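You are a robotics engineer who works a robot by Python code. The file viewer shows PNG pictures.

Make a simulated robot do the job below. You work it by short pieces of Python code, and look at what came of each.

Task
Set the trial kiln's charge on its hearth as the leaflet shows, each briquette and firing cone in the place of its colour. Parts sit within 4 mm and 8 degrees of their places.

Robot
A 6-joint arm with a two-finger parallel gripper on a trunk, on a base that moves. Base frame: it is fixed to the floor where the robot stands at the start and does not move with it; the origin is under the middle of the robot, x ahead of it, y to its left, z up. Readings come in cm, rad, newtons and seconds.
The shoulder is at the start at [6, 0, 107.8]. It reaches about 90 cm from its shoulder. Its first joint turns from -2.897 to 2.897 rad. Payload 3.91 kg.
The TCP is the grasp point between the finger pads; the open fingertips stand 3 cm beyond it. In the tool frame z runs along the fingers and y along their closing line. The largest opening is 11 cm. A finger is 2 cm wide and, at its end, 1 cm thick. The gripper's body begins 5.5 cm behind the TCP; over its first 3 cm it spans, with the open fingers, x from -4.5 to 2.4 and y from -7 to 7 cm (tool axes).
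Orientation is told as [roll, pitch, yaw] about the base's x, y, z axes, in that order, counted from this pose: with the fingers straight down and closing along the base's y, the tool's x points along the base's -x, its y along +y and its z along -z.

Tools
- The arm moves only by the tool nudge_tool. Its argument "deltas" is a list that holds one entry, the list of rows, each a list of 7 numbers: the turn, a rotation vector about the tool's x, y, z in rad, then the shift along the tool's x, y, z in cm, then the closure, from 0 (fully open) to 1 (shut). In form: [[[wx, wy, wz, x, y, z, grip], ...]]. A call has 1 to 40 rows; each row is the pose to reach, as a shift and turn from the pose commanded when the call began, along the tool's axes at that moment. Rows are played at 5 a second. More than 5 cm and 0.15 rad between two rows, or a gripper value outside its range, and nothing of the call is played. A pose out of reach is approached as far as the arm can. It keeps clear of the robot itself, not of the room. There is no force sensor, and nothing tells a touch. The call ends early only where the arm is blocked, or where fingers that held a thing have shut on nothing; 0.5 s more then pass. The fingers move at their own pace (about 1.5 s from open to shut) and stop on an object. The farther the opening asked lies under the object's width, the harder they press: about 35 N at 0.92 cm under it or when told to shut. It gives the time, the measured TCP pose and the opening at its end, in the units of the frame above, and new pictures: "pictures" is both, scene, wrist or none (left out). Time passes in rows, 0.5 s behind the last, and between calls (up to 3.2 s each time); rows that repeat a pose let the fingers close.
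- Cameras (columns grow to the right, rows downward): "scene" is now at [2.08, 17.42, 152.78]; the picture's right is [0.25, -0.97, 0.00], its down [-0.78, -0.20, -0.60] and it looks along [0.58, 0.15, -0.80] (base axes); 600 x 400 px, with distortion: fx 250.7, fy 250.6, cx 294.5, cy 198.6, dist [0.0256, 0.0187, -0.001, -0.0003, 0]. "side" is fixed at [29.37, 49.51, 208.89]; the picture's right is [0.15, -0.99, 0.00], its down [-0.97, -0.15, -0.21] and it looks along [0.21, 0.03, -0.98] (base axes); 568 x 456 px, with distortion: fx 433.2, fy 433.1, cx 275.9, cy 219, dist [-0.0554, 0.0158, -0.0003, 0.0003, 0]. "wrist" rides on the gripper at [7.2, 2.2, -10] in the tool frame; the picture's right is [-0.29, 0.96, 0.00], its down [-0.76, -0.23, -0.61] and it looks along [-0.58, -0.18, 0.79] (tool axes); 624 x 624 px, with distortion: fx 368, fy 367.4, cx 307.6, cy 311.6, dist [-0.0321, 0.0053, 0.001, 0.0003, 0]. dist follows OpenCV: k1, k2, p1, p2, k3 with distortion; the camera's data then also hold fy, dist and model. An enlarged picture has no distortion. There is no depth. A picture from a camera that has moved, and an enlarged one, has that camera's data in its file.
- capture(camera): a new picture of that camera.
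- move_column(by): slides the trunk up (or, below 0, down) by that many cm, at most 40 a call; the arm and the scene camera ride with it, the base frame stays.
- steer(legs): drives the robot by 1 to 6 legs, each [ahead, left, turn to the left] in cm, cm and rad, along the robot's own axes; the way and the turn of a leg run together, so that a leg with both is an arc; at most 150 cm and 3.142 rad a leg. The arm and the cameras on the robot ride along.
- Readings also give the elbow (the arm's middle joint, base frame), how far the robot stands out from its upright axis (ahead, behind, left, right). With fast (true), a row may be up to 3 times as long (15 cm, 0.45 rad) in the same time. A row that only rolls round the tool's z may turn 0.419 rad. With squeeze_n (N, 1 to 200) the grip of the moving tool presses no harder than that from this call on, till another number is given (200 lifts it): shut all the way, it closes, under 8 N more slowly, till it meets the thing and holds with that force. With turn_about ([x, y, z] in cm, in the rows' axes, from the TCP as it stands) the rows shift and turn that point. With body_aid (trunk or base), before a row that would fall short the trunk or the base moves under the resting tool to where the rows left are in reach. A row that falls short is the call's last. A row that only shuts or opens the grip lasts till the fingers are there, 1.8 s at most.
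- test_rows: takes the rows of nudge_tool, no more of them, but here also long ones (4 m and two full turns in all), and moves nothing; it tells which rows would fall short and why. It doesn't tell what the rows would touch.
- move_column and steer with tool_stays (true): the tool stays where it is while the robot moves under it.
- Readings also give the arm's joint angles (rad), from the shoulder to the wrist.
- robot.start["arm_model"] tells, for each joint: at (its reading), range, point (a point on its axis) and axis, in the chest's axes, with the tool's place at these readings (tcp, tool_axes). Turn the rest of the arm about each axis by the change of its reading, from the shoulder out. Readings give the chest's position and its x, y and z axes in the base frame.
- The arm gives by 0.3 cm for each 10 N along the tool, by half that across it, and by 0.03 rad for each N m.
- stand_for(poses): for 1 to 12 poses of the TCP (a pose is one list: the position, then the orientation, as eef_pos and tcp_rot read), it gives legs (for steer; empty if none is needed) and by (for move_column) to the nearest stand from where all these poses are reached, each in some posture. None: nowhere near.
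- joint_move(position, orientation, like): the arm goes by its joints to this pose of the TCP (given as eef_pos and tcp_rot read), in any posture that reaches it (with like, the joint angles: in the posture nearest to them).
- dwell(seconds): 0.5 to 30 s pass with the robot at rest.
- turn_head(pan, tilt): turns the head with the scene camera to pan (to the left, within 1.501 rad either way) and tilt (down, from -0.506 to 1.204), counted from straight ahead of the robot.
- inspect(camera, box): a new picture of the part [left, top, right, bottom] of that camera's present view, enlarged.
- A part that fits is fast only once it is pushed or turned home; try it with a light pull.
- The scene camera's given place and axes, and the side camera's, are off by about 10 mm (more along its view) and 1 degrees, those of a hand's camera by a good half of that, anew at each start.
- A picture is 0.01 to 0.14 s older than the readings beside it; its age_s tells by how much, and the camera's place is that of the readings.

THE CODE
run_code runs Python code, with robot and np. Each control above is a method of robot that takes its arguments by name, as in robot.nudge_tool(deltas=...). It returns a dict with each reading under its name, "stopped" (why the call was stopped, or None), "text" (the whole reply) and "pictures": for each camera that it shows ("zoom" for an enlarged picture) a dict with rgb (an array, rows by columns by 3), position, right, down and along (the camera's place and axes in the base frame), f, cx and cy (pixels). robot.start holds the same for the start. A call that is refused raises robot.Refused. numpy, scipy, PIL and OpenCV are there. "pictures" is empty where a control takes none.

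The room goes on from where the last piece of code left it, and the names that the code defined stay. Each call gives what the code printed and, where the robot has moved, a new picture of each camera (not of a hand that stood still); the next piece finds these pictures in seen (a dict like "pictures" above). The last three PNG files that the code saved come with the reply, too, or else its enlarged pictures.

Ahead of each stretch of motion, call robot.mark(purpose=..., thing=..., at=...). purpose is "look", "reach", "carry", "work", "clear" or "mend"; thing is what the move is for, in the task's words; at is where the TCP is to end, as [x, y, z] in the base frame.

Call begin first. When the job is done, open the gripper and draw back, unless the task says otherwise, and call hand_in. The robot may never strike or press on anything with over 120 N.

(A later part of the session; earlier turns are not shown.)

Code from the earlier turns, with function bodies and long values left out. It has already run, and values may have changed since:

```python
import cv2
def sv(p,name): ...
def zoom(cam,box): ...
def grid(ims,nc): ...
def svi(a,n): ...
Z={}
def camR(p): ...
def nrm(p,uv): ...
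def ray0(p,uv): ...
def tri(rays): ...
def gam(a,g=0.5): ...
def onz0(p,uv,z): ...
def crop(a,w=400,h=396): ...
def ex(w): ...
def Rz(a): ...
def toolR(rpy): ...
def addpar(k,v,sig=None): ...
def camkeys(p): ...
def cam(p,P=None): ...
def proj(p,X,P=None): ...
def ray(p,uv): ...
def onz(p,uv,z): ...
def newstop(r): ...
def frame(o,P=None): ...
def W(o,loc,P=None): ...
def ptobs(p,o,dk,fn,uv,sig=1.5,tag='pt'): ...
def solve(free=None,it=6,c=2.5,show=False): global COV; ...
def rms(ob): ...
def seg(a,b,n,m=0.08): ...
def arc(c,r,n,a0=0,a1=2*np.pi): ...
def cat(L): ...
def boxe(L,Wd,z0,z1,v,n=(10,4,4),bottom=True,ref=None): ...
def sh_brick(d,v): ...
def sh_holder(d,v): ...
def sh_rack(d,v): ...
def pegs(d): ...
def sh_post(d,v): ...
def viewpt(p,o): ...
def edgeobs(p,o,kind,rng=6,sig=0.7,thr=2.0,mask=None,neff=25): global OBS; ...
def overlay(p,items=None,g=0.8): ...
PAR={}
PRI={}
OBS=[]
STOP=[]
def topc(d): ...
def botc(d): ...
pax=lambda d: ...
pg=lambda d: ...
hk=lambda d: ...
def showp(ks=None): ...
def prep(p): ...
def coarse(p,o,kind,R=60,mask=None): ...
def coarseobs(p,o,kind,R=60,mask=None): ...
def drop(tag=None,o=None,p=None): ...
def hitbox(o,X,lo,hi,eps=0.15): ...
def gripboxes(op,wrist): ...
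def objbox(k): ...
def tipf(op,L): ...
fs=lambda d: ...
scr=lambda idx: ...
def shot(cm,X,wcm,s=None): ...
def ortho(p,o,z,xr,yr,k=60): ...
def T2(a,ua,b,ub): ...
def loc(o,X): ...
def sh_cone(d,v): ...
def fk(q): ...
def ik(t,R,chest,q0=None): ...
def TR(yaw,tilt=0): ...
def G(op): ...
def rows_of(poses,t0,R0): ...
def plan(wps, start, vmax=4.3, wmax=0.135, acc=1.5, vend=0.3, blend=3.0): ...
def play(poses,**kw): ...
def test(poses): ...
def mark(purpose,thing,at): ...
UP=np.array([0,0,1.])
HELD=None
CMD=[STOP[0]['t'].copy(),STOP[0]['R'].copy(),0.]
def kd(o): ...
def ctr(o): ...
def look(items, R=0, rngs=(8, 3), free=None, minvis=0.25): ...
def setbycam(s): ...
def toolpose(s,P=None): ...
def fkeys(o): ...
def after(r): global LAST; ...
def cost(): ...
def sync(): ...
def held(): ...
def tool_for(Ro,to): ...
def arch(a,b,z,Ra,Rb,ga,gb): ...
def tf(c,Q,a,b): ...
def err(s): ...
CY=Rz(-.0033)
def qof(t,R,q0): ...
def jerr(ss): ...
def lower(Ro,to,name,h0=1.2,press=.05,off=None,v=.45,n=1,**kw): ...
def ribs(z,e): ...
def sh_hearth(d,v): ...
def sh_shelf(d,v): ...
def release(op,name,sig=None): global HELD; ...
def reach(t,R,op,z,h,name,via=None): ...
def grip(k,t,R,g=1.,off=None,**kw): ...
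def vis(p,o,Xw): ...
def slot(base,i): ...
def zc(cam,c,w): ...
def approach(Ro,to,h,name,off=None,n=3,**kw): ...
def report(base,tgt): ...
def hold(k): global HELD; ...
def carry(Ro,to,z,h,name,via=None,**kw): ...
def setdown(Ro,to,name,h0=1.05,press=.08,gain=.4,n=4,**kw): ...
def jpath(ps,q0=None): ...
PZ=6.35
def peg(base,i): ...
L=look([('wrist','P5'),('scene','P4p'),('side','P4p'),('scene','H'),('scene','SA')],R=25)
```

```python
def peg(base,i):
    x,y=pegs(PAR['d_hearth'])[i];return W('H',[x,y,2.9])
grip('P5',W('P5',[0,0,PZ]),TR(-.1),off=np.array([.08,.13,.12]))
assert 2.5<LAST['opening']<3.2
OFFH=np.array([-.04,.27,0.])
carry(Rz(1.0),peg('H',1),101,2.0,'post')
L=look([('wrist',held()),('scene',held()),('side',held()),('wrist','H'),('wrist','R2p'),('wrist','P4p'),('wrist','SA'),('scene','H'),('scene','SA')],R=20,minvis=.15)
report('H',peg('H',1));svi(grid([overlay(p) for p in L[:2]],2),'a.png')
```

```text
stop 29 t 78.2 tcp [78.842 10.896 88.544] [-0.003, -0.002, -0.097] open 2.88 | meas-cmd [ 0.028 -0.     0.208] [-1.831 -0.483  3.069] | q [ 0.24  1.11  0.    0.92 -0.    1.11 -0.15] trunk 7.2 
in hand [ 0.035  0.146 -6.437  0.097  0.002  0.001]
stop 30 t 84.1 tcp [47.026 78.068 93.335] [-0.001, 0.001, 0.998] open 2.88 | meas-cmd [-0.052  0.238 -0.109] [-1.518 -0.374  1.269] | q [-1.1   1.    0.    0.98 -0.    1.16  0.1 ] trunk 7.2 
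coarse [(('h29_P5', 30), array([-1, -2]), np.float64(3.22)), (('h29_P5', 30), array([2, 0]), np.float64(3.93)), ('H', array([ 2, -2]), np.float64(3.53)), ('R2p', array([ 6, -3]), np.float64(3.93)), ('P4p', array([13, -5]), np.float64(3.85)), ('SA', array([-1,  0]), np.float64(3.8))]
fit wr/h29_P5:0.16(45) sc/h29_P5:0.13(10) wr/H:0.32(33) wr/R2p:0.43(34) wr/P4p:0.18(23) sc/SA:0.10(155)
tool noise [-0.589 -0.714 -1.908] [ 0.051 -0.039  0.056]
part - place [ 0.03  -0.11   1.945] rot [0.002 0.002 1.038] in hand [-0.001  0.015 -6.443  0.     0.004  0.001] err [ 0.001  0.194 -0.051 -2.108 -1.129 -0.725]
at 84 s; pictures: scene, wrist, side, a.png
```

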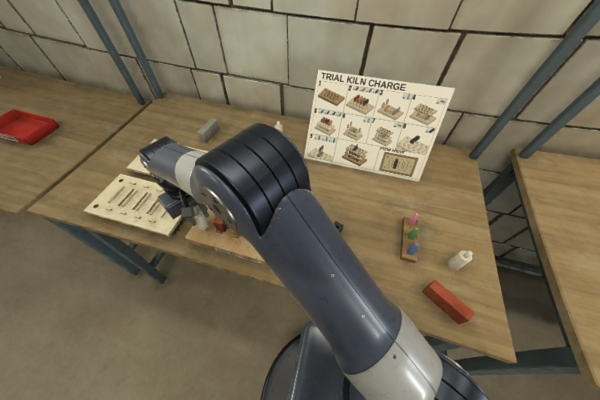

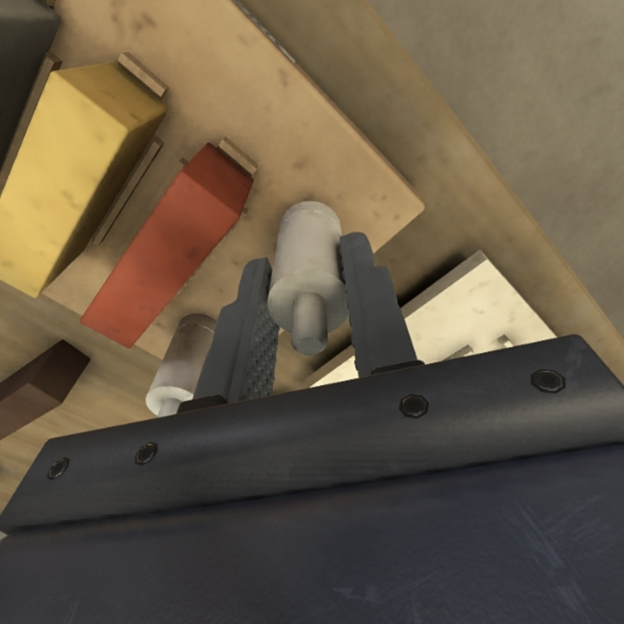

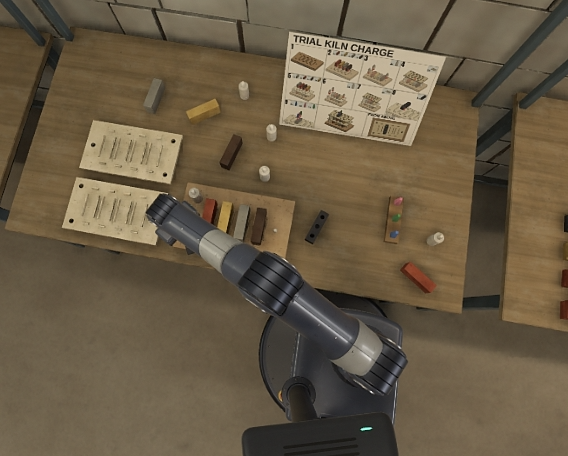

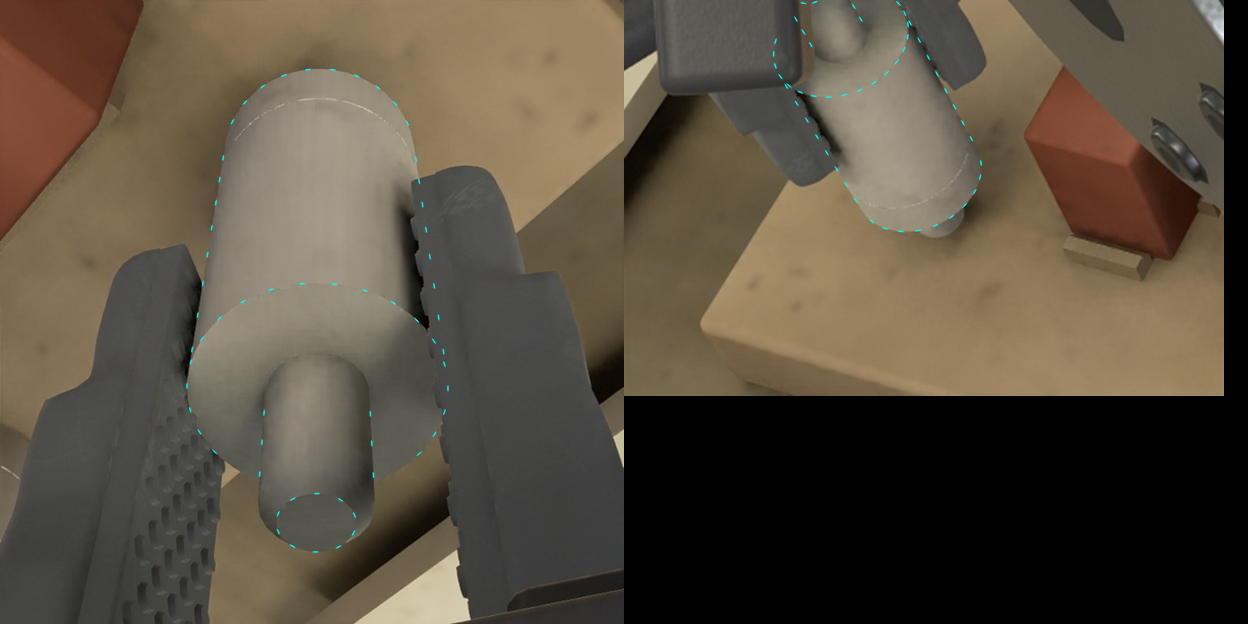

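```python
OFFH=np.array([-.04,.24,0.])
setdown(Rz(1.0),peg('H',1),'post',h0=1.3,press=.08,n=5)
L=look([('wrist',held()),('wrist','H'),('wrist','R2p'),('wrist','Y2p'),('wrist','P4p')],R=15,free=[HELD[1]],minvis=.1)
d=report('H',peg('H',1));im0=overlay(L[0])
assert abs(d[2])<.25 and np.abs(d[:2]).max()<.2
release(4.2,'post')
OFF=np.array([.03,.08,.0])
reach(W('P6',[0,0,PZ]),TR(.1),4.8,101,6,'post')
L=look([('wrist','P6'),('scene','P5p'),('side','P5p'),('wrist','rack'),('scene','H'),('scene','SA')],R=25)
print(loc('H',frame('P5p')[1]),PAR['P5p'],err(len(STOP)-1));svi(grid([im0]+[overlay(p) for p in L[:3]],2),'a.png')
```

```text
stop 31 t 85.9 tcp [47.193 78.161 91.504] [-0.001, -0.001, 0.998] open 2.88 | meas-cmd [0.131 0.253 0.136] [0.023 3.76  0.976] | q [-1.1   1.03  0.    0.99 -0.    1.13  0.1 ] trunk 7.2 
coarse [(('h29_P5', 31), array([0, 0]), np.float64(3.17)), ('H', array([1, 3]), np.float64(3.5)), ('R2p', array([1, 5]), np.float64(3.91)), ('Y2p', array([ 2, 10]), np.float64(3.78)), ('P4p', array([9, 4]), np.float64(3.63))]
fit wr/h29_P5:0.17(44) wr/H:0.60(33) wr/R2p:0.77(34) wr/Y2p:1.61(20) wr/P4p:0.23(12)
tool noise [ 0.176 -0.757 -1.474] [-0.071 -0.08   0.025]
part - place [ 0.069 -0.044  0.08 ] rot [0.002 0.001 1.038] in hand [ 0.     0.013 -6.444  0.     0.004  0.001] err [ 0.061  0.173  0.161  0.202  3.003 -0.498]
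stop 32 t 87.2 tcp [47.172 77.96  91.324] [-0.001, 0.001, 0.998] open 4.19 | meas-cmd [ 0.11   0.051 -0.044] [-1.62   2.306  0.11 ] | q [-1.1   1.03  0.    0.99 -0.    1.12  0.1 ] trunk 7.2 
stop 33 t 92.9 tcp [55.733  6.83  94.731] [0.0, -0.003, 0.1] open 4.79 | meas-cmd [0.078 0.257 0.276] [-2.518 -2.663 -1.098] | q [ 0.48  0.57  0.    1.74  0.    0.83 -0.59] trunk 7.2 
coarse [('P6', array([-8, -1]), np.float64(3.63)), ('P5p', array([0, 0]), np.float64(3.72)), ('P5p', array([1, 0]), np.float64(3.3)), ('rack', array([-1, -1]), np.float64(3.47)), ('H', array([-1, -1]), np.float64(3.76)), ('SA', array([1, 0]), np.float64(3.77))]
fit wr/P6:0.11(58) sc/P5p:0.12(62) si/P5p:0.14(62) wr/rack:0.14(41) sc/H:0.18(135) sc/SA:0.07(224)
tool noise [ 1.096 -0.128  0.664] [ 0.037  0.057 -0.036]
[-5.458 12.186  2.95 ] [47.099 78.075  2.95   1.    -0.001  0.002] [ 0.115  0.32   0.237 -0.001 -0.003 -0.001]
at 93 s; pictures: scene, wrist, side, a.png
```

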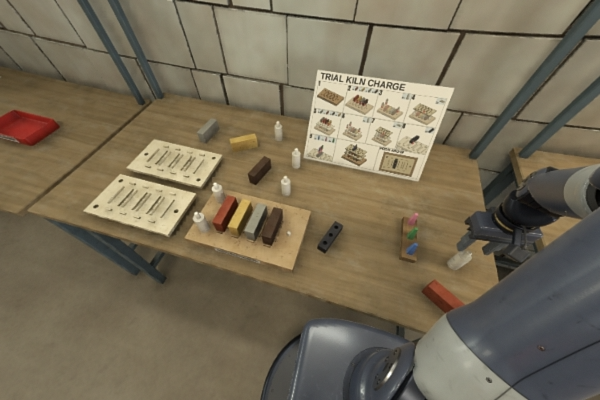

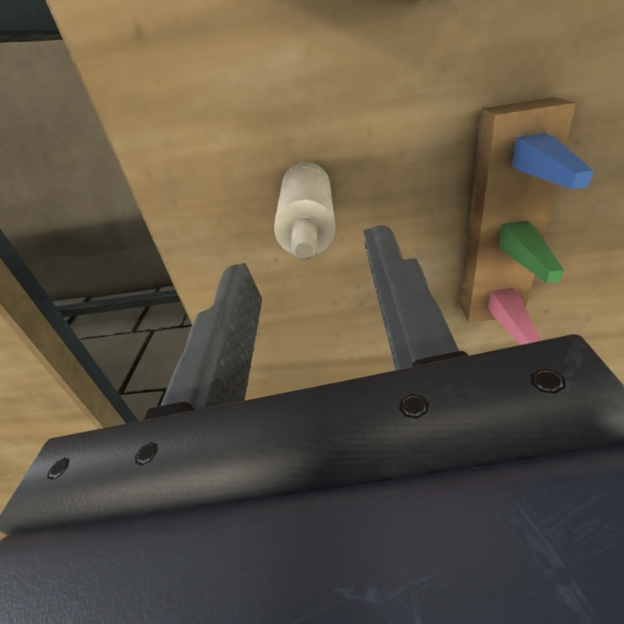

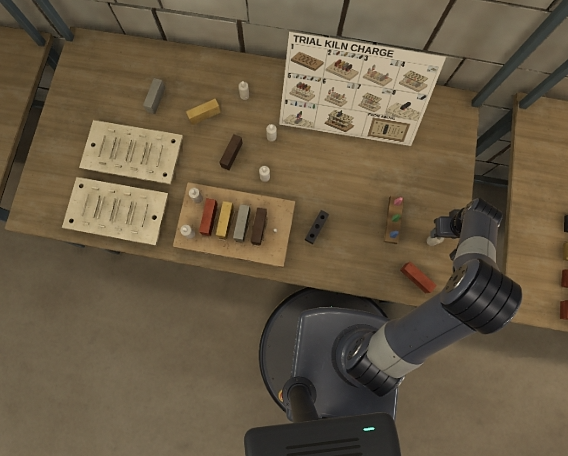

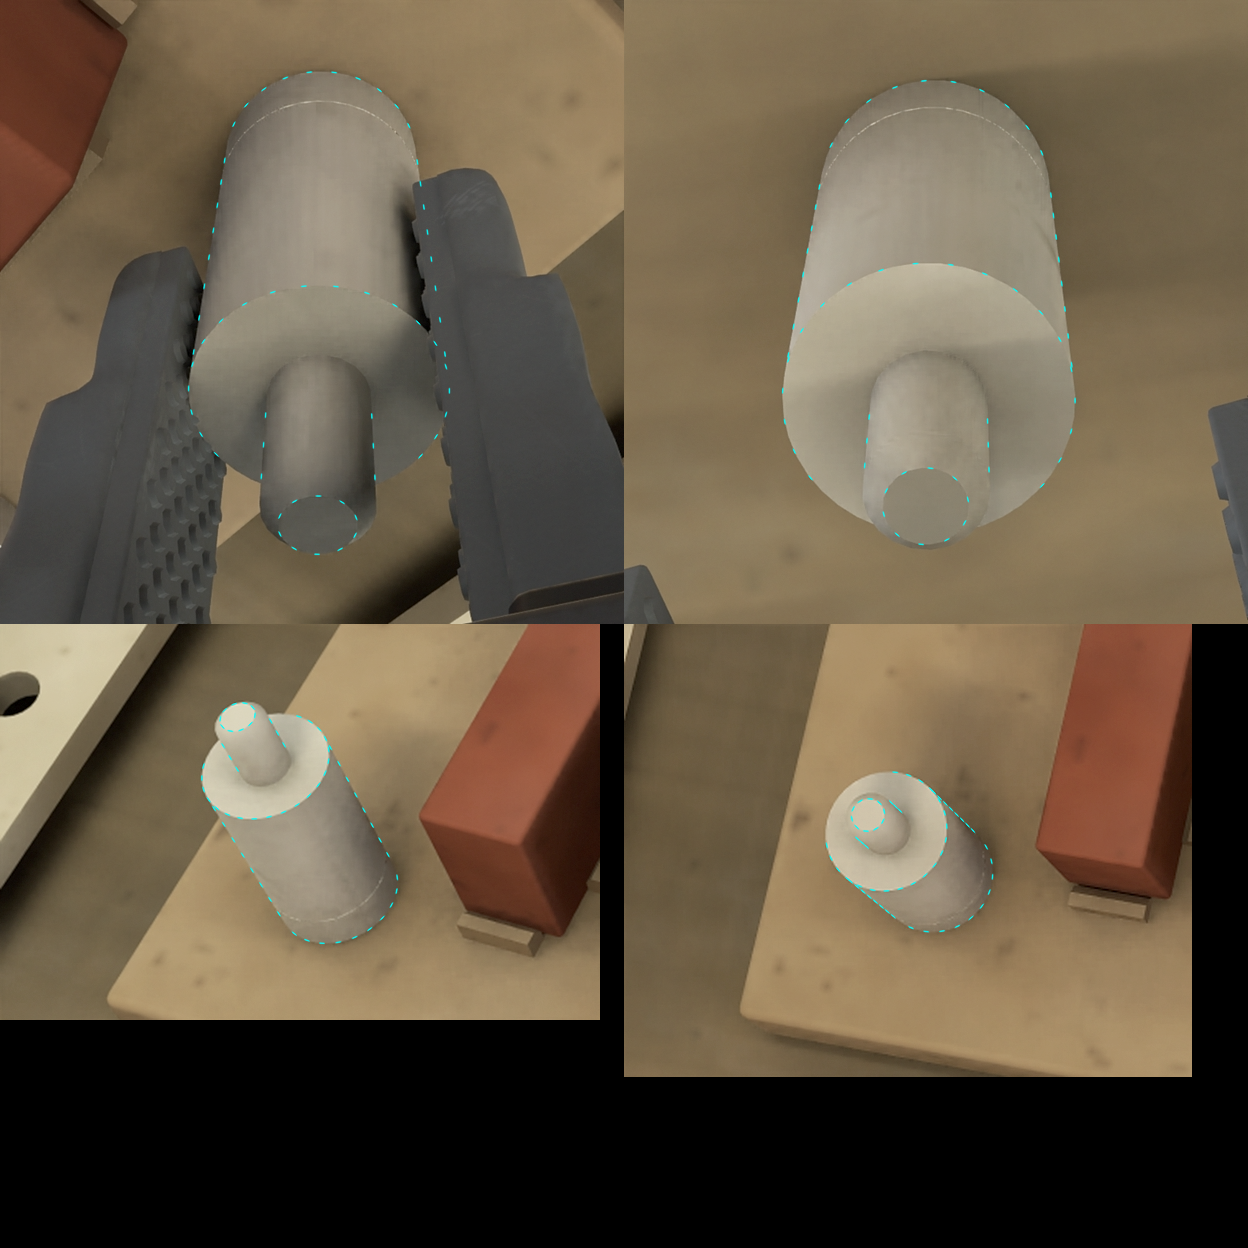

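```python
grip('P6',W('P6',[0,0,PZ]),TR(.1),off=np.array([.04,.17,.15]))
assert 2.5<LAST['opening']<3.2
OFFH=np.array([.0,.14,0.])
carry(Rz(1.2),peg('H',2),100,2.0,'post')
L=look([('wrist',held()),('scene',held()),('side',held()),('wrist','H'),('wrist','B2p'),('wrist','G2p'),('scene','H'),('scene','SA')],R=20,minvis=.15)
d=report('H',peg('H',2));svi(grid([overlay(p) for p in L[:2]],2),'a.png')
```

```text
stop 34 t 94.9 tcp [55.955  6.605 88.428] [0.002, -0.001, 0.1] open 2.89 | meas-cmd [0.317 0.122 0.123] [-1.015  1.115 -0.585] | q [ 0.49  0.72  0.    1.76  0.    0.67 -0.59] trunk 7.2 
in hand [-0.263  0.081 -6.323 -0.099  0.001 -0.001]
stop 35 t 99.9 tcp [51.841 53.679 93.372] [0.001, 0.003, 1.2] open 2.89 | meas-cmd [0.133 0.077 0.044] [-0.705  2.186  1.944] | q [-0.73  0.64  0.    1.68  0.    0.83 -0.48] trunk 7.2 
coarse [(('h34_P6', 35), array([5, 5]), np.float64(3.34)), (('h34_P6', 35), array([-9,  2]), np.float64(3.59)), ('H', array([-4,  2]), np.float64(3.71)), ('B2p', array([-3,  2]), np.float64(3.3)), ('H', array([ 0, -1]), np.float64(3.88)), ('SA', array([-1, -1]), np.float64(3.78))]
fit wr/h34_P6:0.16(49) sc/h34_P6:0.15(14) wr/H:0.26(57) wr/B2p:0.46(17) sc/H:0.30(101) sc/SA:0.09(226)
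tool noise [-0.205  0.578 -0.037] [-0.066  0.073 -0.068]
part - place [0.093 0.17  1.823] rot [0.003 0.003 1.24 ] in hand [-0.092  0.001 -6.458  0.     0.001  0.   ] err [ 0.065  0.15  -0.031 -0.849  2.78   1.872]
at 100 s; pictures: scene, wrist, side, a.png
```

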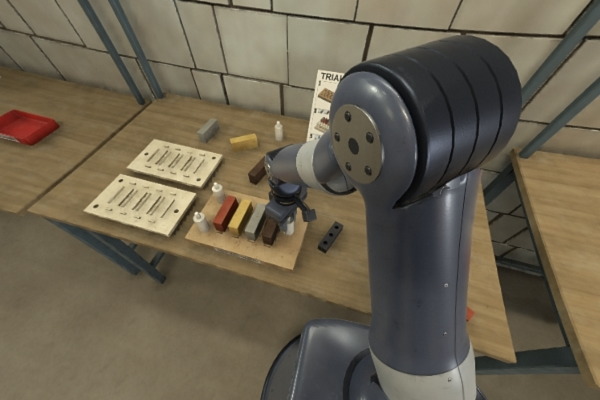

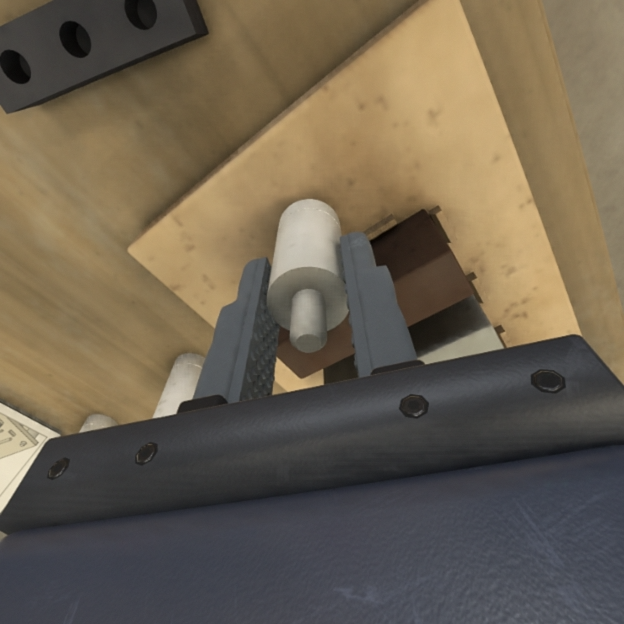

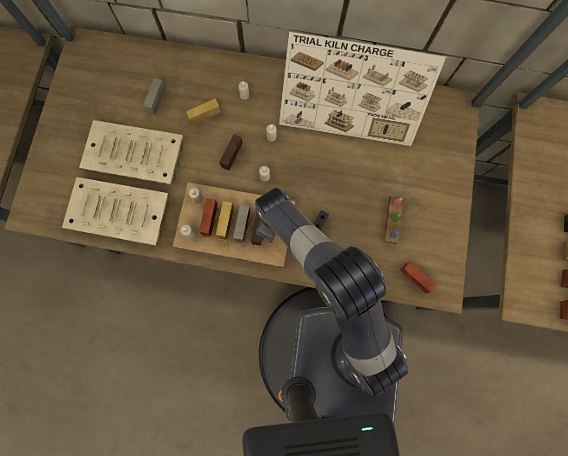

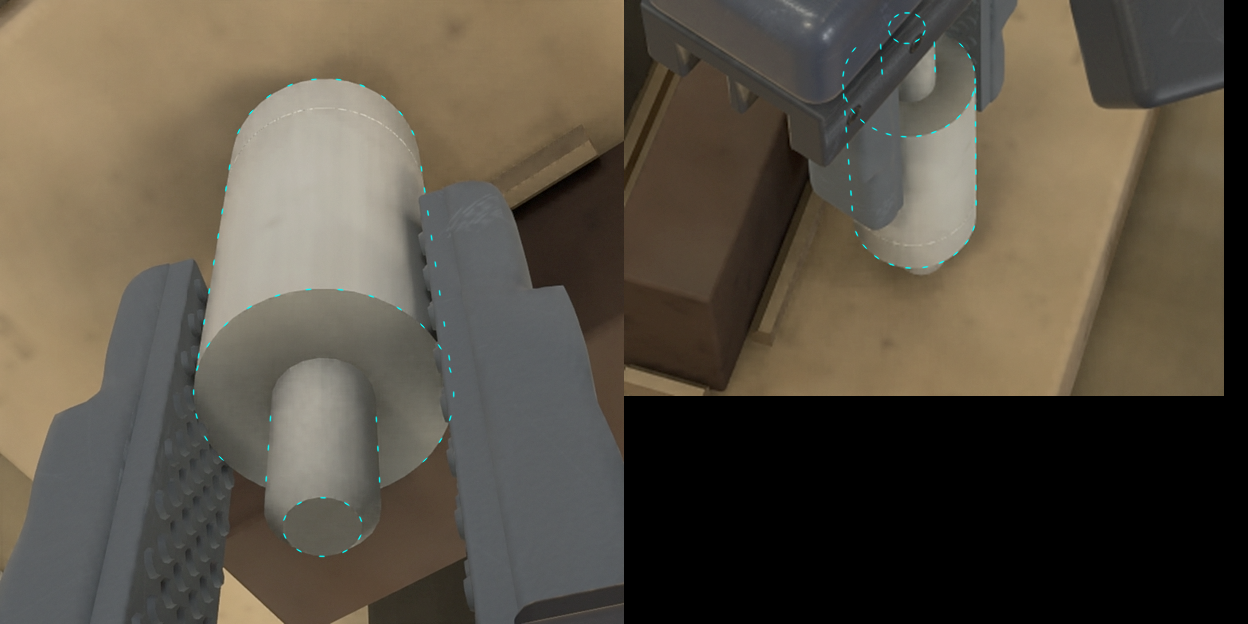

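```python
setdown(Rz(1.2),peg('H',2),'post',h0=1.3,press=.08,n=5)
L=look([('wrist',held()),('wrist','H'),('wrist','B2p'),('wrist','K')],R=15,free=[HELD[1]],minvis=.1)
d=report('H',peg('H',2));im0=overlay(L[0])
assert abs(d[2])<.25 and np.abs(d[:2]).max()<.2
release(4.2,'post')
tA=W('SA',[0,0,3.1]);RA=TR(PAR['SA'][3]+np.pi/2);leg=np.array([1.4,42.4,0])
mark('reach','shelf',tA)
t1=np.r_[(tA-CY@leg)[:2],101.]
play(plan([(np.r_[CMD[0][:2],99.5],CMD[1],CMD[2]),(t1,RA,G(8.4))],CMD,blend=2))
look([('scene','H'),('scene','SA'),('wrist','H'),('wrist','P6p'),('scene','P6p'),('wrist','K')],R=15,free=['P6p']);print(loc('H',frame('P6p')[1]),PAR['P6p'])
s0=len(STOP)-1;e0=err(s0);print(e0)
r=robot.steer(legs=[[float(x) for x in leg]]);print(r['text'])
hd=lambda r:np.arctan2(r['chest axes'][0][1],r['chest axes'][0][0])
Q=Rz(hd(r)-hd(LAST));CMD[0]=Q@(CMD[0]-LAST['chest position'])+np.r_[r['chest position'][:2],LAST['chest position'][2]];CMD[1]=Q@CMD[1]
s=after(r);CH=np.r_[r['chest position'][:2],107.79];CY=Rz(hd(r))
L=look([('wrist','SA'),('wrist','SB'),('side','P6p'),('scene','P6p'),('scene','H'),('scene','K'),('scene','P2'),('scene','P3'),('scene','P1'),('scene','G1')],R=25,minvis=.15)
print(loc('H',frame('P6p')[1]),err(s));svi(grid([overlay(p) for p in L[:4]],2),'a.png')
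```

```text
stop 36 t 101.8 tcp [51.616 53.523 91.488] [-0.001, 0.002, 1.2] open 2.89 | meas-cmd [-0.006  0.093  0.094] [-1.794  2.665  0.648] | q [-0.73  0.67  0.    1.69  0.    0.78 -0.47] trunk 7.2 
coarse [(('h34_P6', 36), array([1, 0]), np.float64(3.77)), ('H', array([-3,  0]), np.float64(3.67)), ('B2p', array([-4, -5]), np.float64(3.69)), ('K', array([-3, -5]), np.float64(4.0))]
fit wr/h34_P6:0.16(49) wr/H:0.77(54) wr/B2p:0.45(14) wr/K:0.52(46)
tool noise [-0.517 -0.473 -1.186] [-0.006  0.089  0.074]
part - place [-0.052  0.023  0.09 ] rot [0.001 0.003 1.238] in hand [-0.09   0.001 -6.456  0.     0.001 -0.   ] err [-0.012  0.181  0.168 -2.31   2.193 -0.539]
stop 37 t 102.4 tcp [51.517 53.643 91.418] [-0.001, 0.003, 1.2] open 4.19 | meas-cmd [-0.104  0.213  0.023] [-3.815  2.477  0.719] | q [-0.73  0.68  0.    1.69 -0.    0.77 -0.47] trunk 7.2 
stop 38 t 104.3 tcp [ 49.518  59.41  101.155] [-0.006, 0.004, 1.536] open 8.43 | meas-cmd [0.073 0.03  0.155] [-5.399 -6.293  2.421] | q [-0.87  0.55  0.    1.52 -0.01  1.07 -0.67] trunk 7.2 
coarse [('H', array([0, 0]), np.float64(3.79)), ('SA', array([ 0, -1]), np.float64(3.77)), ('H', array([-5, -1]), np.float64(3.64)), ('P6p', array([-13, -12]), np.float64(3.51)), ('P6p', array([0, 1]), np.float64(3.38))]
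fit sc/H:0.31(111) sc/SA:0.09(226) wr/H:0.21(47) wr/P6p:0.13(58) sc/P6p:0.17(58)
tool noise [0.801 1.056 0.814] [-0.054  0.136 -0.083]
[ -0.051 -12.145   2.886] [51.571 53.552  2.886  1.199  0.001  0.001]
[ 0.019  0.166  0.072 -0.005 -0.005  0.003]
time_s: 107.1
eef_pos: [50.49, 102.34, 101.1]
tcp_rot: [-0.004, 0.004, 1.542]
opening: 8.43
joint angles: [-0.866, 0.548, 0.0, 1.524, -0.009, 1.068, -0.667]
elbow: [32.31, 80.46, 140.79]
trunk travel left (down, up): [-51.8, 7.2]
robot x, y, heading: [15.63, 68.16, 0.005]
stands out: [40.7, 29.6, 39.7, 29.6]
chest position: [15.81, 68.3, 107.87]
chest axes: [[1.0, 0.0051, -0.0004], [-0.0051, 1.0, -0.0013], [0.0004, 0.0013, 1.0]]
head pan, tilt: [0.257, 0.932]
stop 39 t 107.1 tcp [ 50.572 102.394 101.036] [-0.004, 0.004, 1.542] open 8.43 | meas-cmd [0.022 0.297 0.036] [-5.305 -6.506 -0.64 ] | q [-0.87  0.55  0.    1.52 -0.01  1.07 -0.67] trunk 7.2 
coarse [('SA', array([-3,  0]), np.float64(3.92)), ('SB', array([-1, -2]), np.float64(3.7)), ('P6p', array([1, 0]), np.float64(3.47)), ('H', array([ 0, -3]), np.float64(4.0))]
fit wr/SA:0.12(141) wr/SB:0.12(105) si/P6p:0.15(59) sc/H:0.57(48)
tool noise [0.244 0.321 1.043] [-0.099  0.053  0.011]
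[ -0.059 -12.162   2.897] [-0.083  0.353  0.05  -0.005 -0.006  0.   ]
at 107 s; pictures: scene, wrist, side, a.png
```

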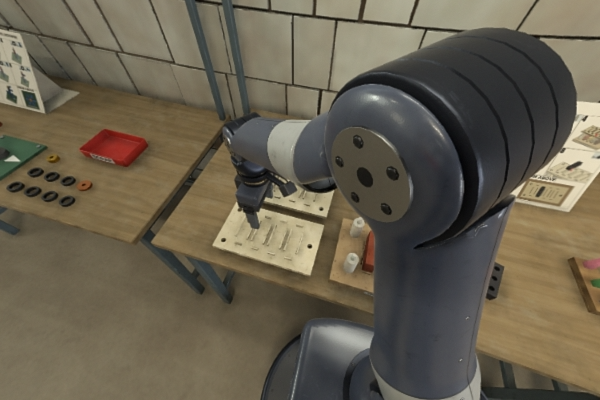

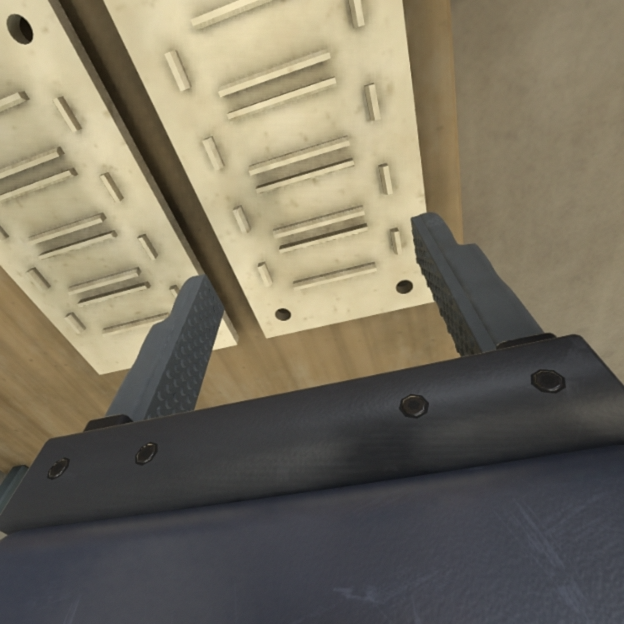

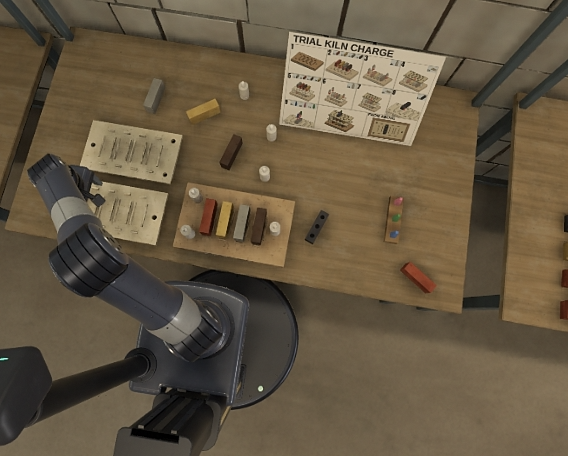

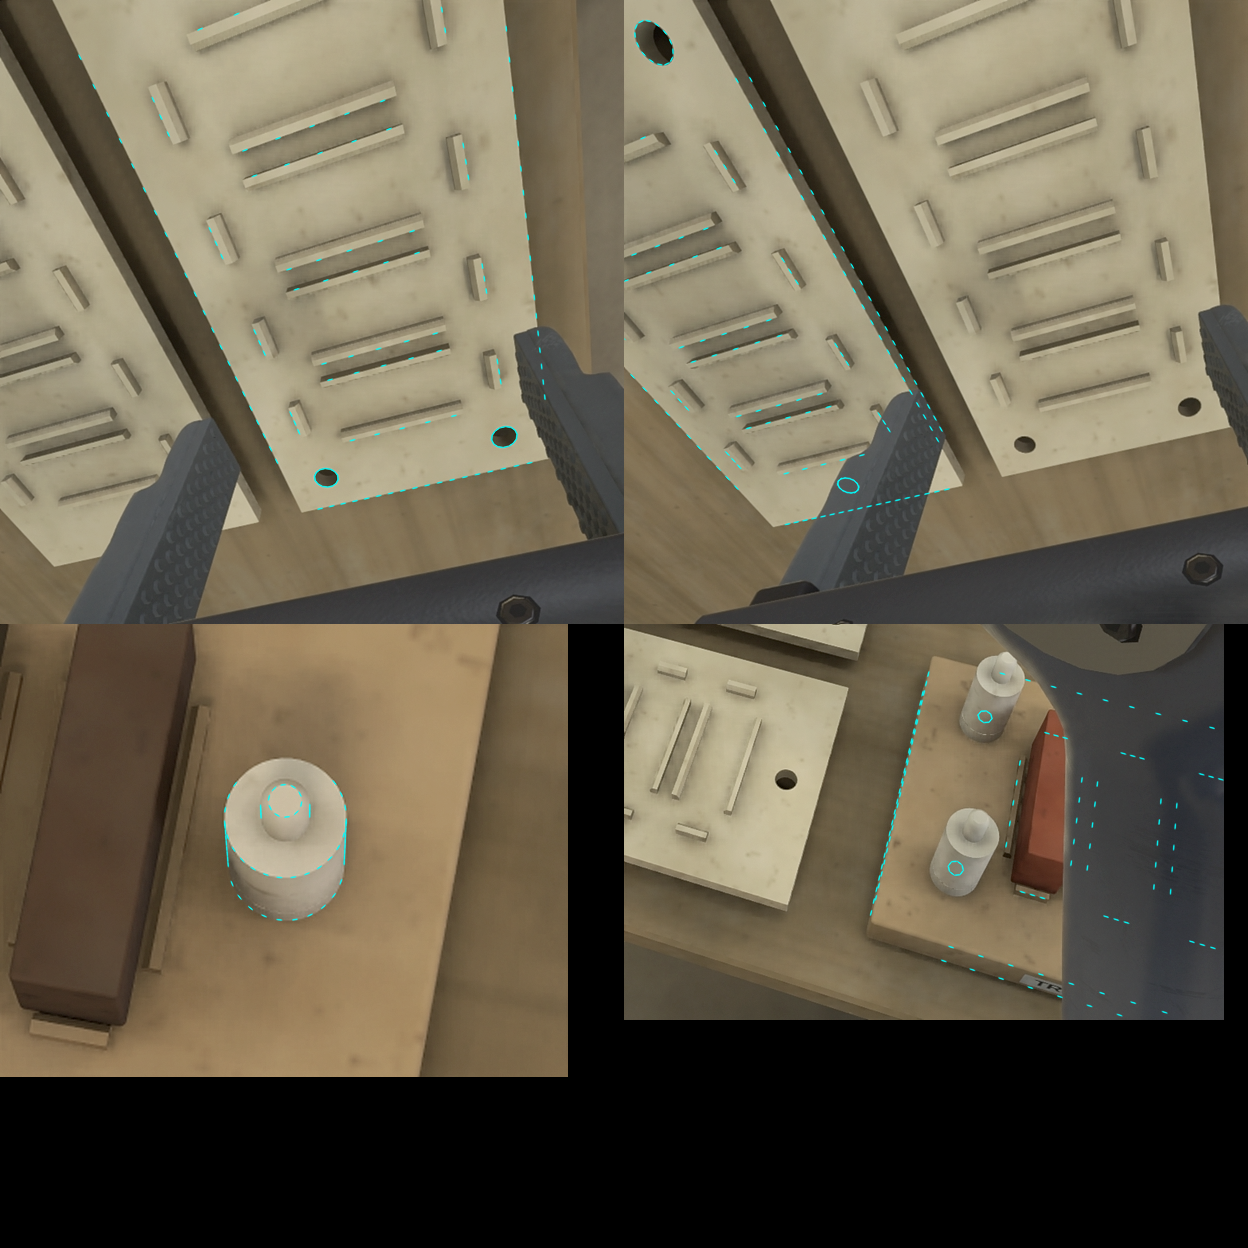

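```python
CMD[0]=CMD[0]+[-.07,.28,0];CMD[1]=Rz(-.001)@CMD[1];STOP[-1]['cmd']=[np.copy(c) for c in CMD]
OFF=np.array([0,.05,0.]);OFFH=np.zeros(3)
tA=W('SA',[0,0,3.0]);RA=TR(PAR['SA'][3]+np.pi/2);mark('reach','shelf',tA)
s=play(plan([(tA-OFF+UP*6,RA,G(8.4)),(tA-OFF+UP*2.4,RA,G(8.4)),(tA-OFF+UP*1.2,RA,G(8.4),.7)],CMD,blend=2))
L=look([('wrist','SA'),('wrist','SB'),('scene','SA'),('side','SA')],R=20,minvis=.15)
print(loc('SA',toolpose(s)[1]),err(s));showp(['d_shelf','d_tip','mount','SA','zt'])
Z['t1']=shot('scene',W('SA',[0,0,1]),14);Z['t2']=shot('wrist',W('SA',[0,0,.5]),12)
for k in('t1','t2'):
    im=np.ascontiguousarray(gam(Z[k]['rgb'],.8))
    for u in proj(Z[k],W(('tool',s),tipf(LAST['opening'],[(1,1),(1,-1),(-1,1),(-1,-1)])(PAR['d_tip']))): cv2.circle(im,tuple(int(round(x)) for x in u),2,(255,0,0),-1)
    for u in proj(Z[k],W('SA',[[a*3.5,b*c,z] for a in(1,-1) for b in(1,-1) for c,z in((.5,.72),(1,0))])): cv2.circle(im,tuple(int(round(x)) for x in u),1,(0,0,255),-1)
    Z[k]['im']=im
svi(grid([Z['t1']['im'],Z['t2']['im']],2),'a.png')
```

```text
stop 40 t 108.8 tcp [ 51.127 101.677  89.211] [-0.004, 0.004, 1.534] open 8.43 | meas-cmd [ 0.111 -0.037  0.025] [-7.747 -2.22   1.992] | q [-0.85  0.77  0.    1.6  -0.01  0.77 -0.68] trunk 7.2 
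coarse [('SA', array([-1, -1]), np.float64(3.77)), ('SB', array([ 0, -2]), np.float64(3.9)), ('SA', array([-1,  0]), np.float64(3.96)), ('SA', array([1, 1]), np.float64(3.97))]
fit wr/SA:0.08(64) wr/SB:0.29(40) sc/SA:0.08(143) si/SA:0.09(78)
tool noise [ 0.443 -0.827 -0.442] [-0.025  0.073  0.022]
[0.082 0.004 4.243] [ 0.086  0.037  0.047 -0.007 -0.003  0.002]
d_shelf [15.996 28.998  1.182  5.5   12.202 12.199  0.717  0.715  2.01   3.5    5.706  4.995] +- [0.01  0.018 0.007 0.008]
d_tip [0.979 0.08  2.933] +- [0.011 0.012 0.04 ]
mount [ 0.    -0.001 -0.     0.03   0.045 -0.049] +- [0.    0.    0.    0.012]
SA [ 51.021 101.749   2.878  -0.039   0.      0.   ] +- [0.027 0.028 0.016 0.001]
zt [82.112] +- [0.041]
at 109 s; pictures: scene, wrist, side, a.png
```

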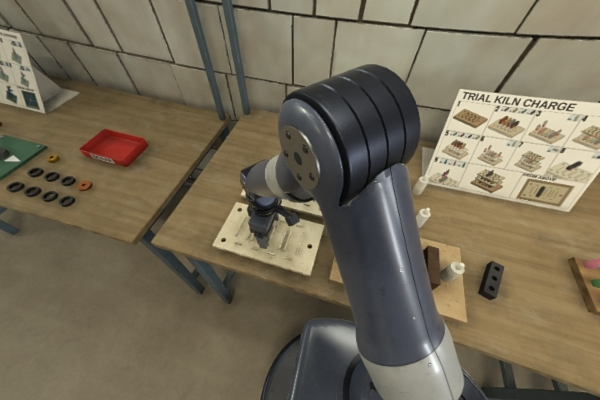

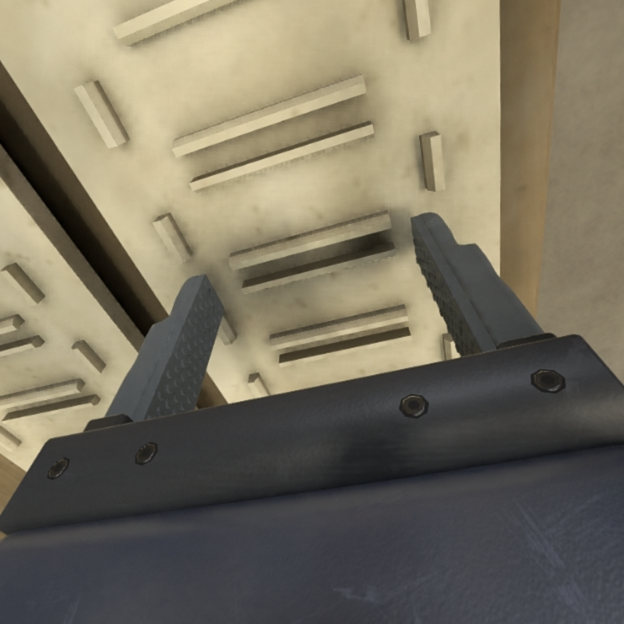

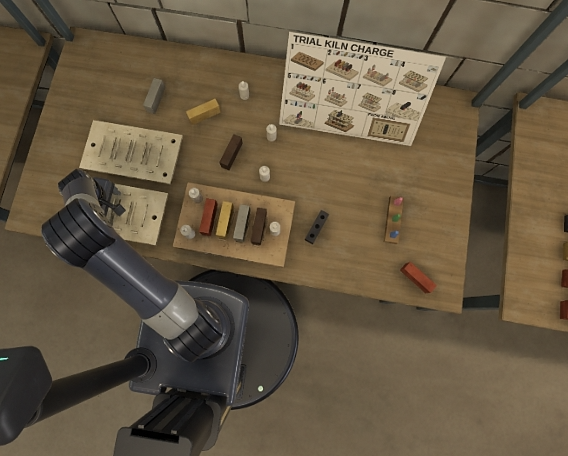

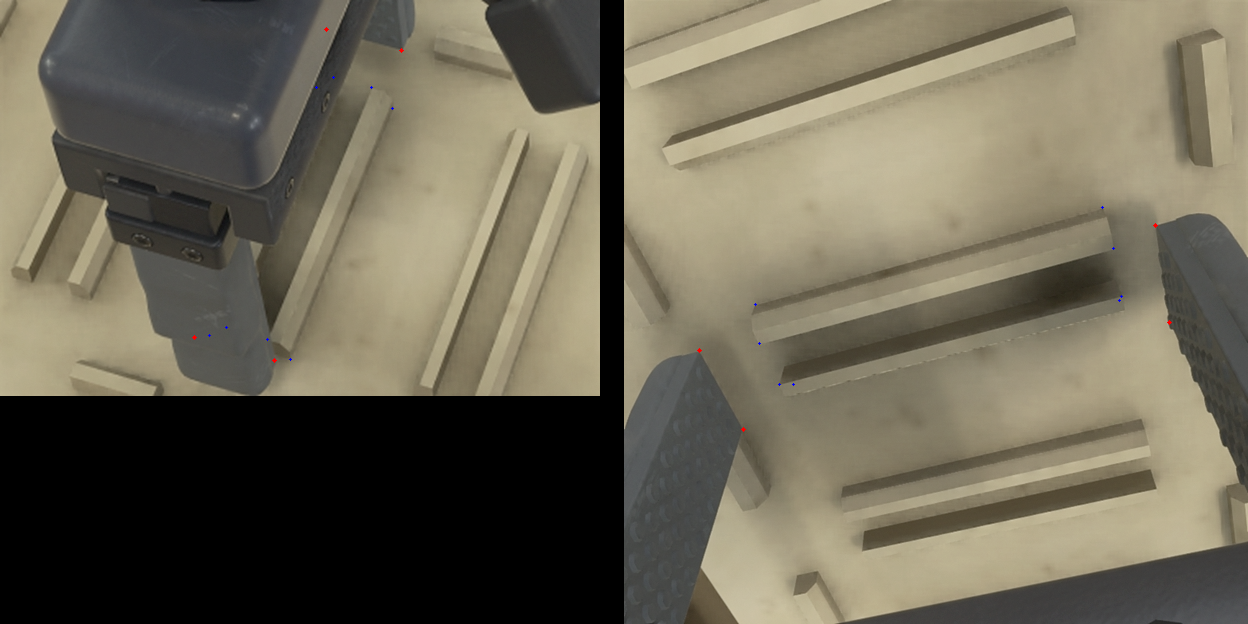

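```python
def gripshelf(k,R,off):
    t=W(k,[0,0,2.9])-off;mark('reach','shelf',t);z0=CMD[0][2]
    ps=[(np.r_[t[:2],z0+(t[2]-z0)*a],R,CMD[2]) for a in(.3,.6,.85,1)]
    s=play(ps+[(t,R,1.)]);look([('wrist',k)],free=[],R=15,minvis=.1);drop(p=OBS[-1]['p']);print(loc(k,toolpose(s)[1]));hold(k)
gripshelf('SA',RA,np.array([.06,.04,0]))
assert 6.5<LAST['opening']<7.2
mark('carry','shelf',W('H',[0,0,13.2]))
s=play([(CMD[0]+UP*h,CMD[1],1.) for h in(.2,.6,1.2,2,2.8,3.3,3.5)])
L=look([('wrist',held()),('scene',held()),('side',held()),('wrist','SB'),('scene','SB'),('scene','K')],R=15,free=[HELD[1]],minvis=.1)
print(PAR[HELD[1]],PRI[HELD[1]][0],err(s));svi(grid([overlay(p) for p in L[:3]],2),'a.png')
```

```text
stop 41 t 110.9 tcp [ 51.08  101.701  88.154] [-0.006, 0.005, 1.534] open 6.99 | meas-cmd [ 0.12  -0.008  0.264] [-5.19  -4.391  1.766] | q [-0.85  0.79  0.    1.61 -0.01  0.74 -0.68] trunk 7.2 
coarse [('SA', array([-3,  1]), np.float64(3.71))]
fit wr/SA:0.07(57)
tool noise [ 0.052  0.143 -0.145] [-0.083  0.027 -0.132]
[-0.022 -0.022  3.032]
in hand [ 0.037 -0.009 -3.032 -1.572  0.004 -0.005]
stop 42 t 112.6 tcp [ 51.049 101.639  91.518] [-0.003, 0.006, 1.535] open 6.99 | meas-cmd [ 0.088 -0.07   0.128] [-7.51  -4.458  2.116] | q [-0.85  0.72  0.    1.6  -0.01  0.82 -0.68] trunk 7.2 
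coarse [(('h41_SA', 42), array([ 0, -1]), np.float64(3.74)), (('h41_SA', 42), array([-2,  1]), np.float64(3.97)), (('h41_SA', 42), array([0, 2]), np.float64(3.97)), ('SB', array([-2,  1]), np.float64(3.74)), ('K', array([-1, -2]), np.float64(4.0))]
fit wr/h41_SA:0.08(55) sc/h41_SA:0.09(147) si/h41_SA:0.13(80) wr/SB:0.06(38) sc/K:0.13(76)
tool noise [ 0.052  0.678 -0.179] [-0.069  0.08  -0.041]
[ 0.032 -0.016 -3.025 -1.572  0.005 -0.005] [ 0.037  0.    -3.032 -1.571  0.    -0.005] [ 0.019  0.01   0.086 -0.007 -0.004  0.002]
at 113 s; pictures: scene, wrist, side, a.png
```

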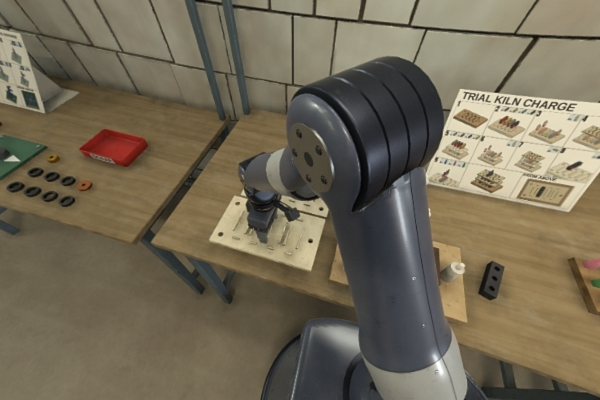

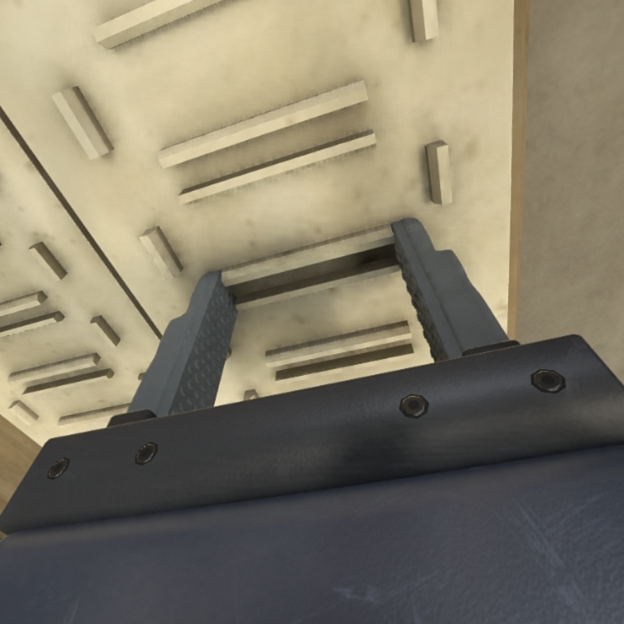

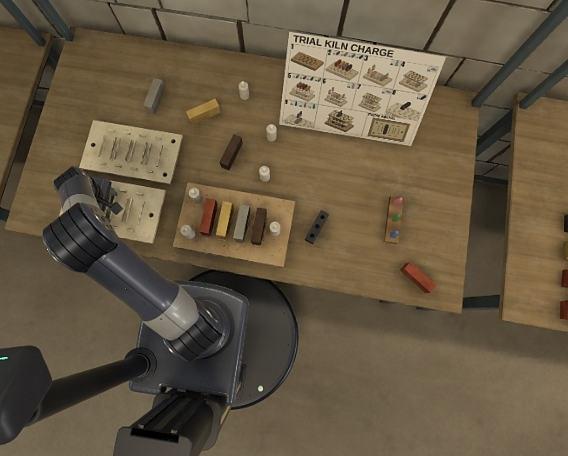

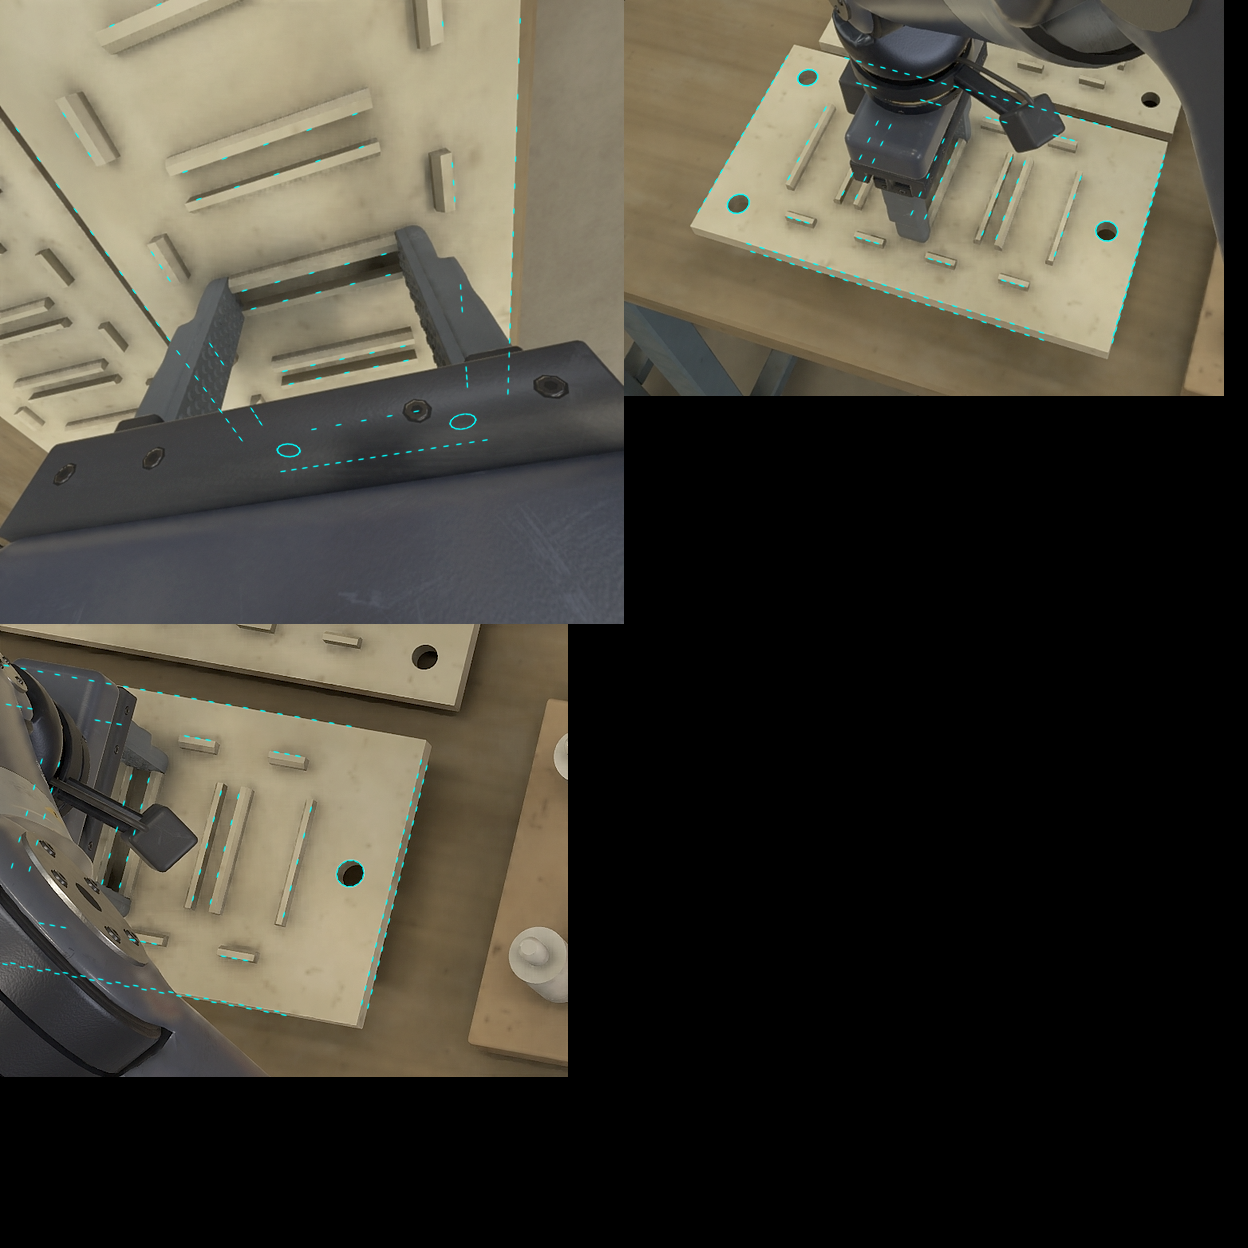

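```python
def shelf_target(posts):
    P=np.array([W(k,[0,0,PAR['d_post'][1]+1.19]) for k in posts]);Hl=np.array(pegs(PAR['d_shelf']))
    a=Hl-Hl.mean(0);b=P[:,:2]-P[:,:2].mean(0);th=np.arctan2((a[:,0]*b[:,1]-a[:,1]*b[:,0]).sum(),(a*b).sum());R=Rz(th)
    t=P.mean(0)-R@np.r_[Hl.mean(0),0];print('pins',(P-t)@R-np.c_[Hl,np.zeros(3)],th,loc('H',t));return R,t
Rs,ts=shelf_target(['P4p','P5p','P6p'])
carry(Rs,ts,101.5,3.0,'shelf',vmax=3.2,acc=.8)
L=look([('wrist',held()),('scene',held()),('side',held()),('wrist','P3'),('wrist','B1'),('wrist','H'),('scene','SB'),('scene','G1'),('scene','Y1')],R=15,free=[HELD[1]],minvis=.1)
d=report('H',ts);svi(grid([overlay(p) for p in L[:4]],2),'a.png')
```

```text
pins [[-0.022  0.048  0.012]
 [ 0.045 -0.05   0.02 ]
 [-0.022  0.002 -0.032]] -0.04063269877428671 [-0.012  0.029 10.268]
stop 43 t 116.9 tcp [52.22  65.642 98.627] [-0.013, 0.008, 1.536] open 6.99 | meas-cmd [ 0.147 -0.043  0.221] [-0.763 -6.986  5.874] | q [ 0.09  0.28  0.    2.02 -0.01  0.84 -1.62] trunk 7.2 
coarse [(('h41_SA', 43), array([0, 0]), np.float64(3.77)), (('h41_SA', 43), array([1, 1]), np.float64(3.94)), (('h41_SA', 43), array([1, 0]), np.float64(3.99)), ('P3', array([11,  5]), np.float64(3.77)), ('B1', array([2, 0]), np.float64(3.94)), ('SB', array([-1,  2]), np.float64(3.78)), ('G1', array([-1,  1]), np.float64(3.73)), ('Y1', array([ 1, -2]), np.float64(3.7))]
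fit wr/h41_SA:0.09(55) sc/h41_SA:0.20(178) si/h41_SA:0.47(94) wr/P3:0.13(25) wr/B1:0.39(41) sc/SB:0.16(222) sc/G1:0.39(50) sc/Y1:0.60(50)
tool noise [-1.306  0.521 -2.062] [-0.004 -0.017  0.093]
part - place [ 0.166 -0.05   3.308] rot [-0.001 -0.006  0.003] in hand [ 0.041 -0.017 -3.032 -1.572  0.006 -0.006] err [ 0.143 -0.059  0.314 -2.074 -6.461  3.816]
at 117 s; pictures: scene, wrist, side, a.png
```

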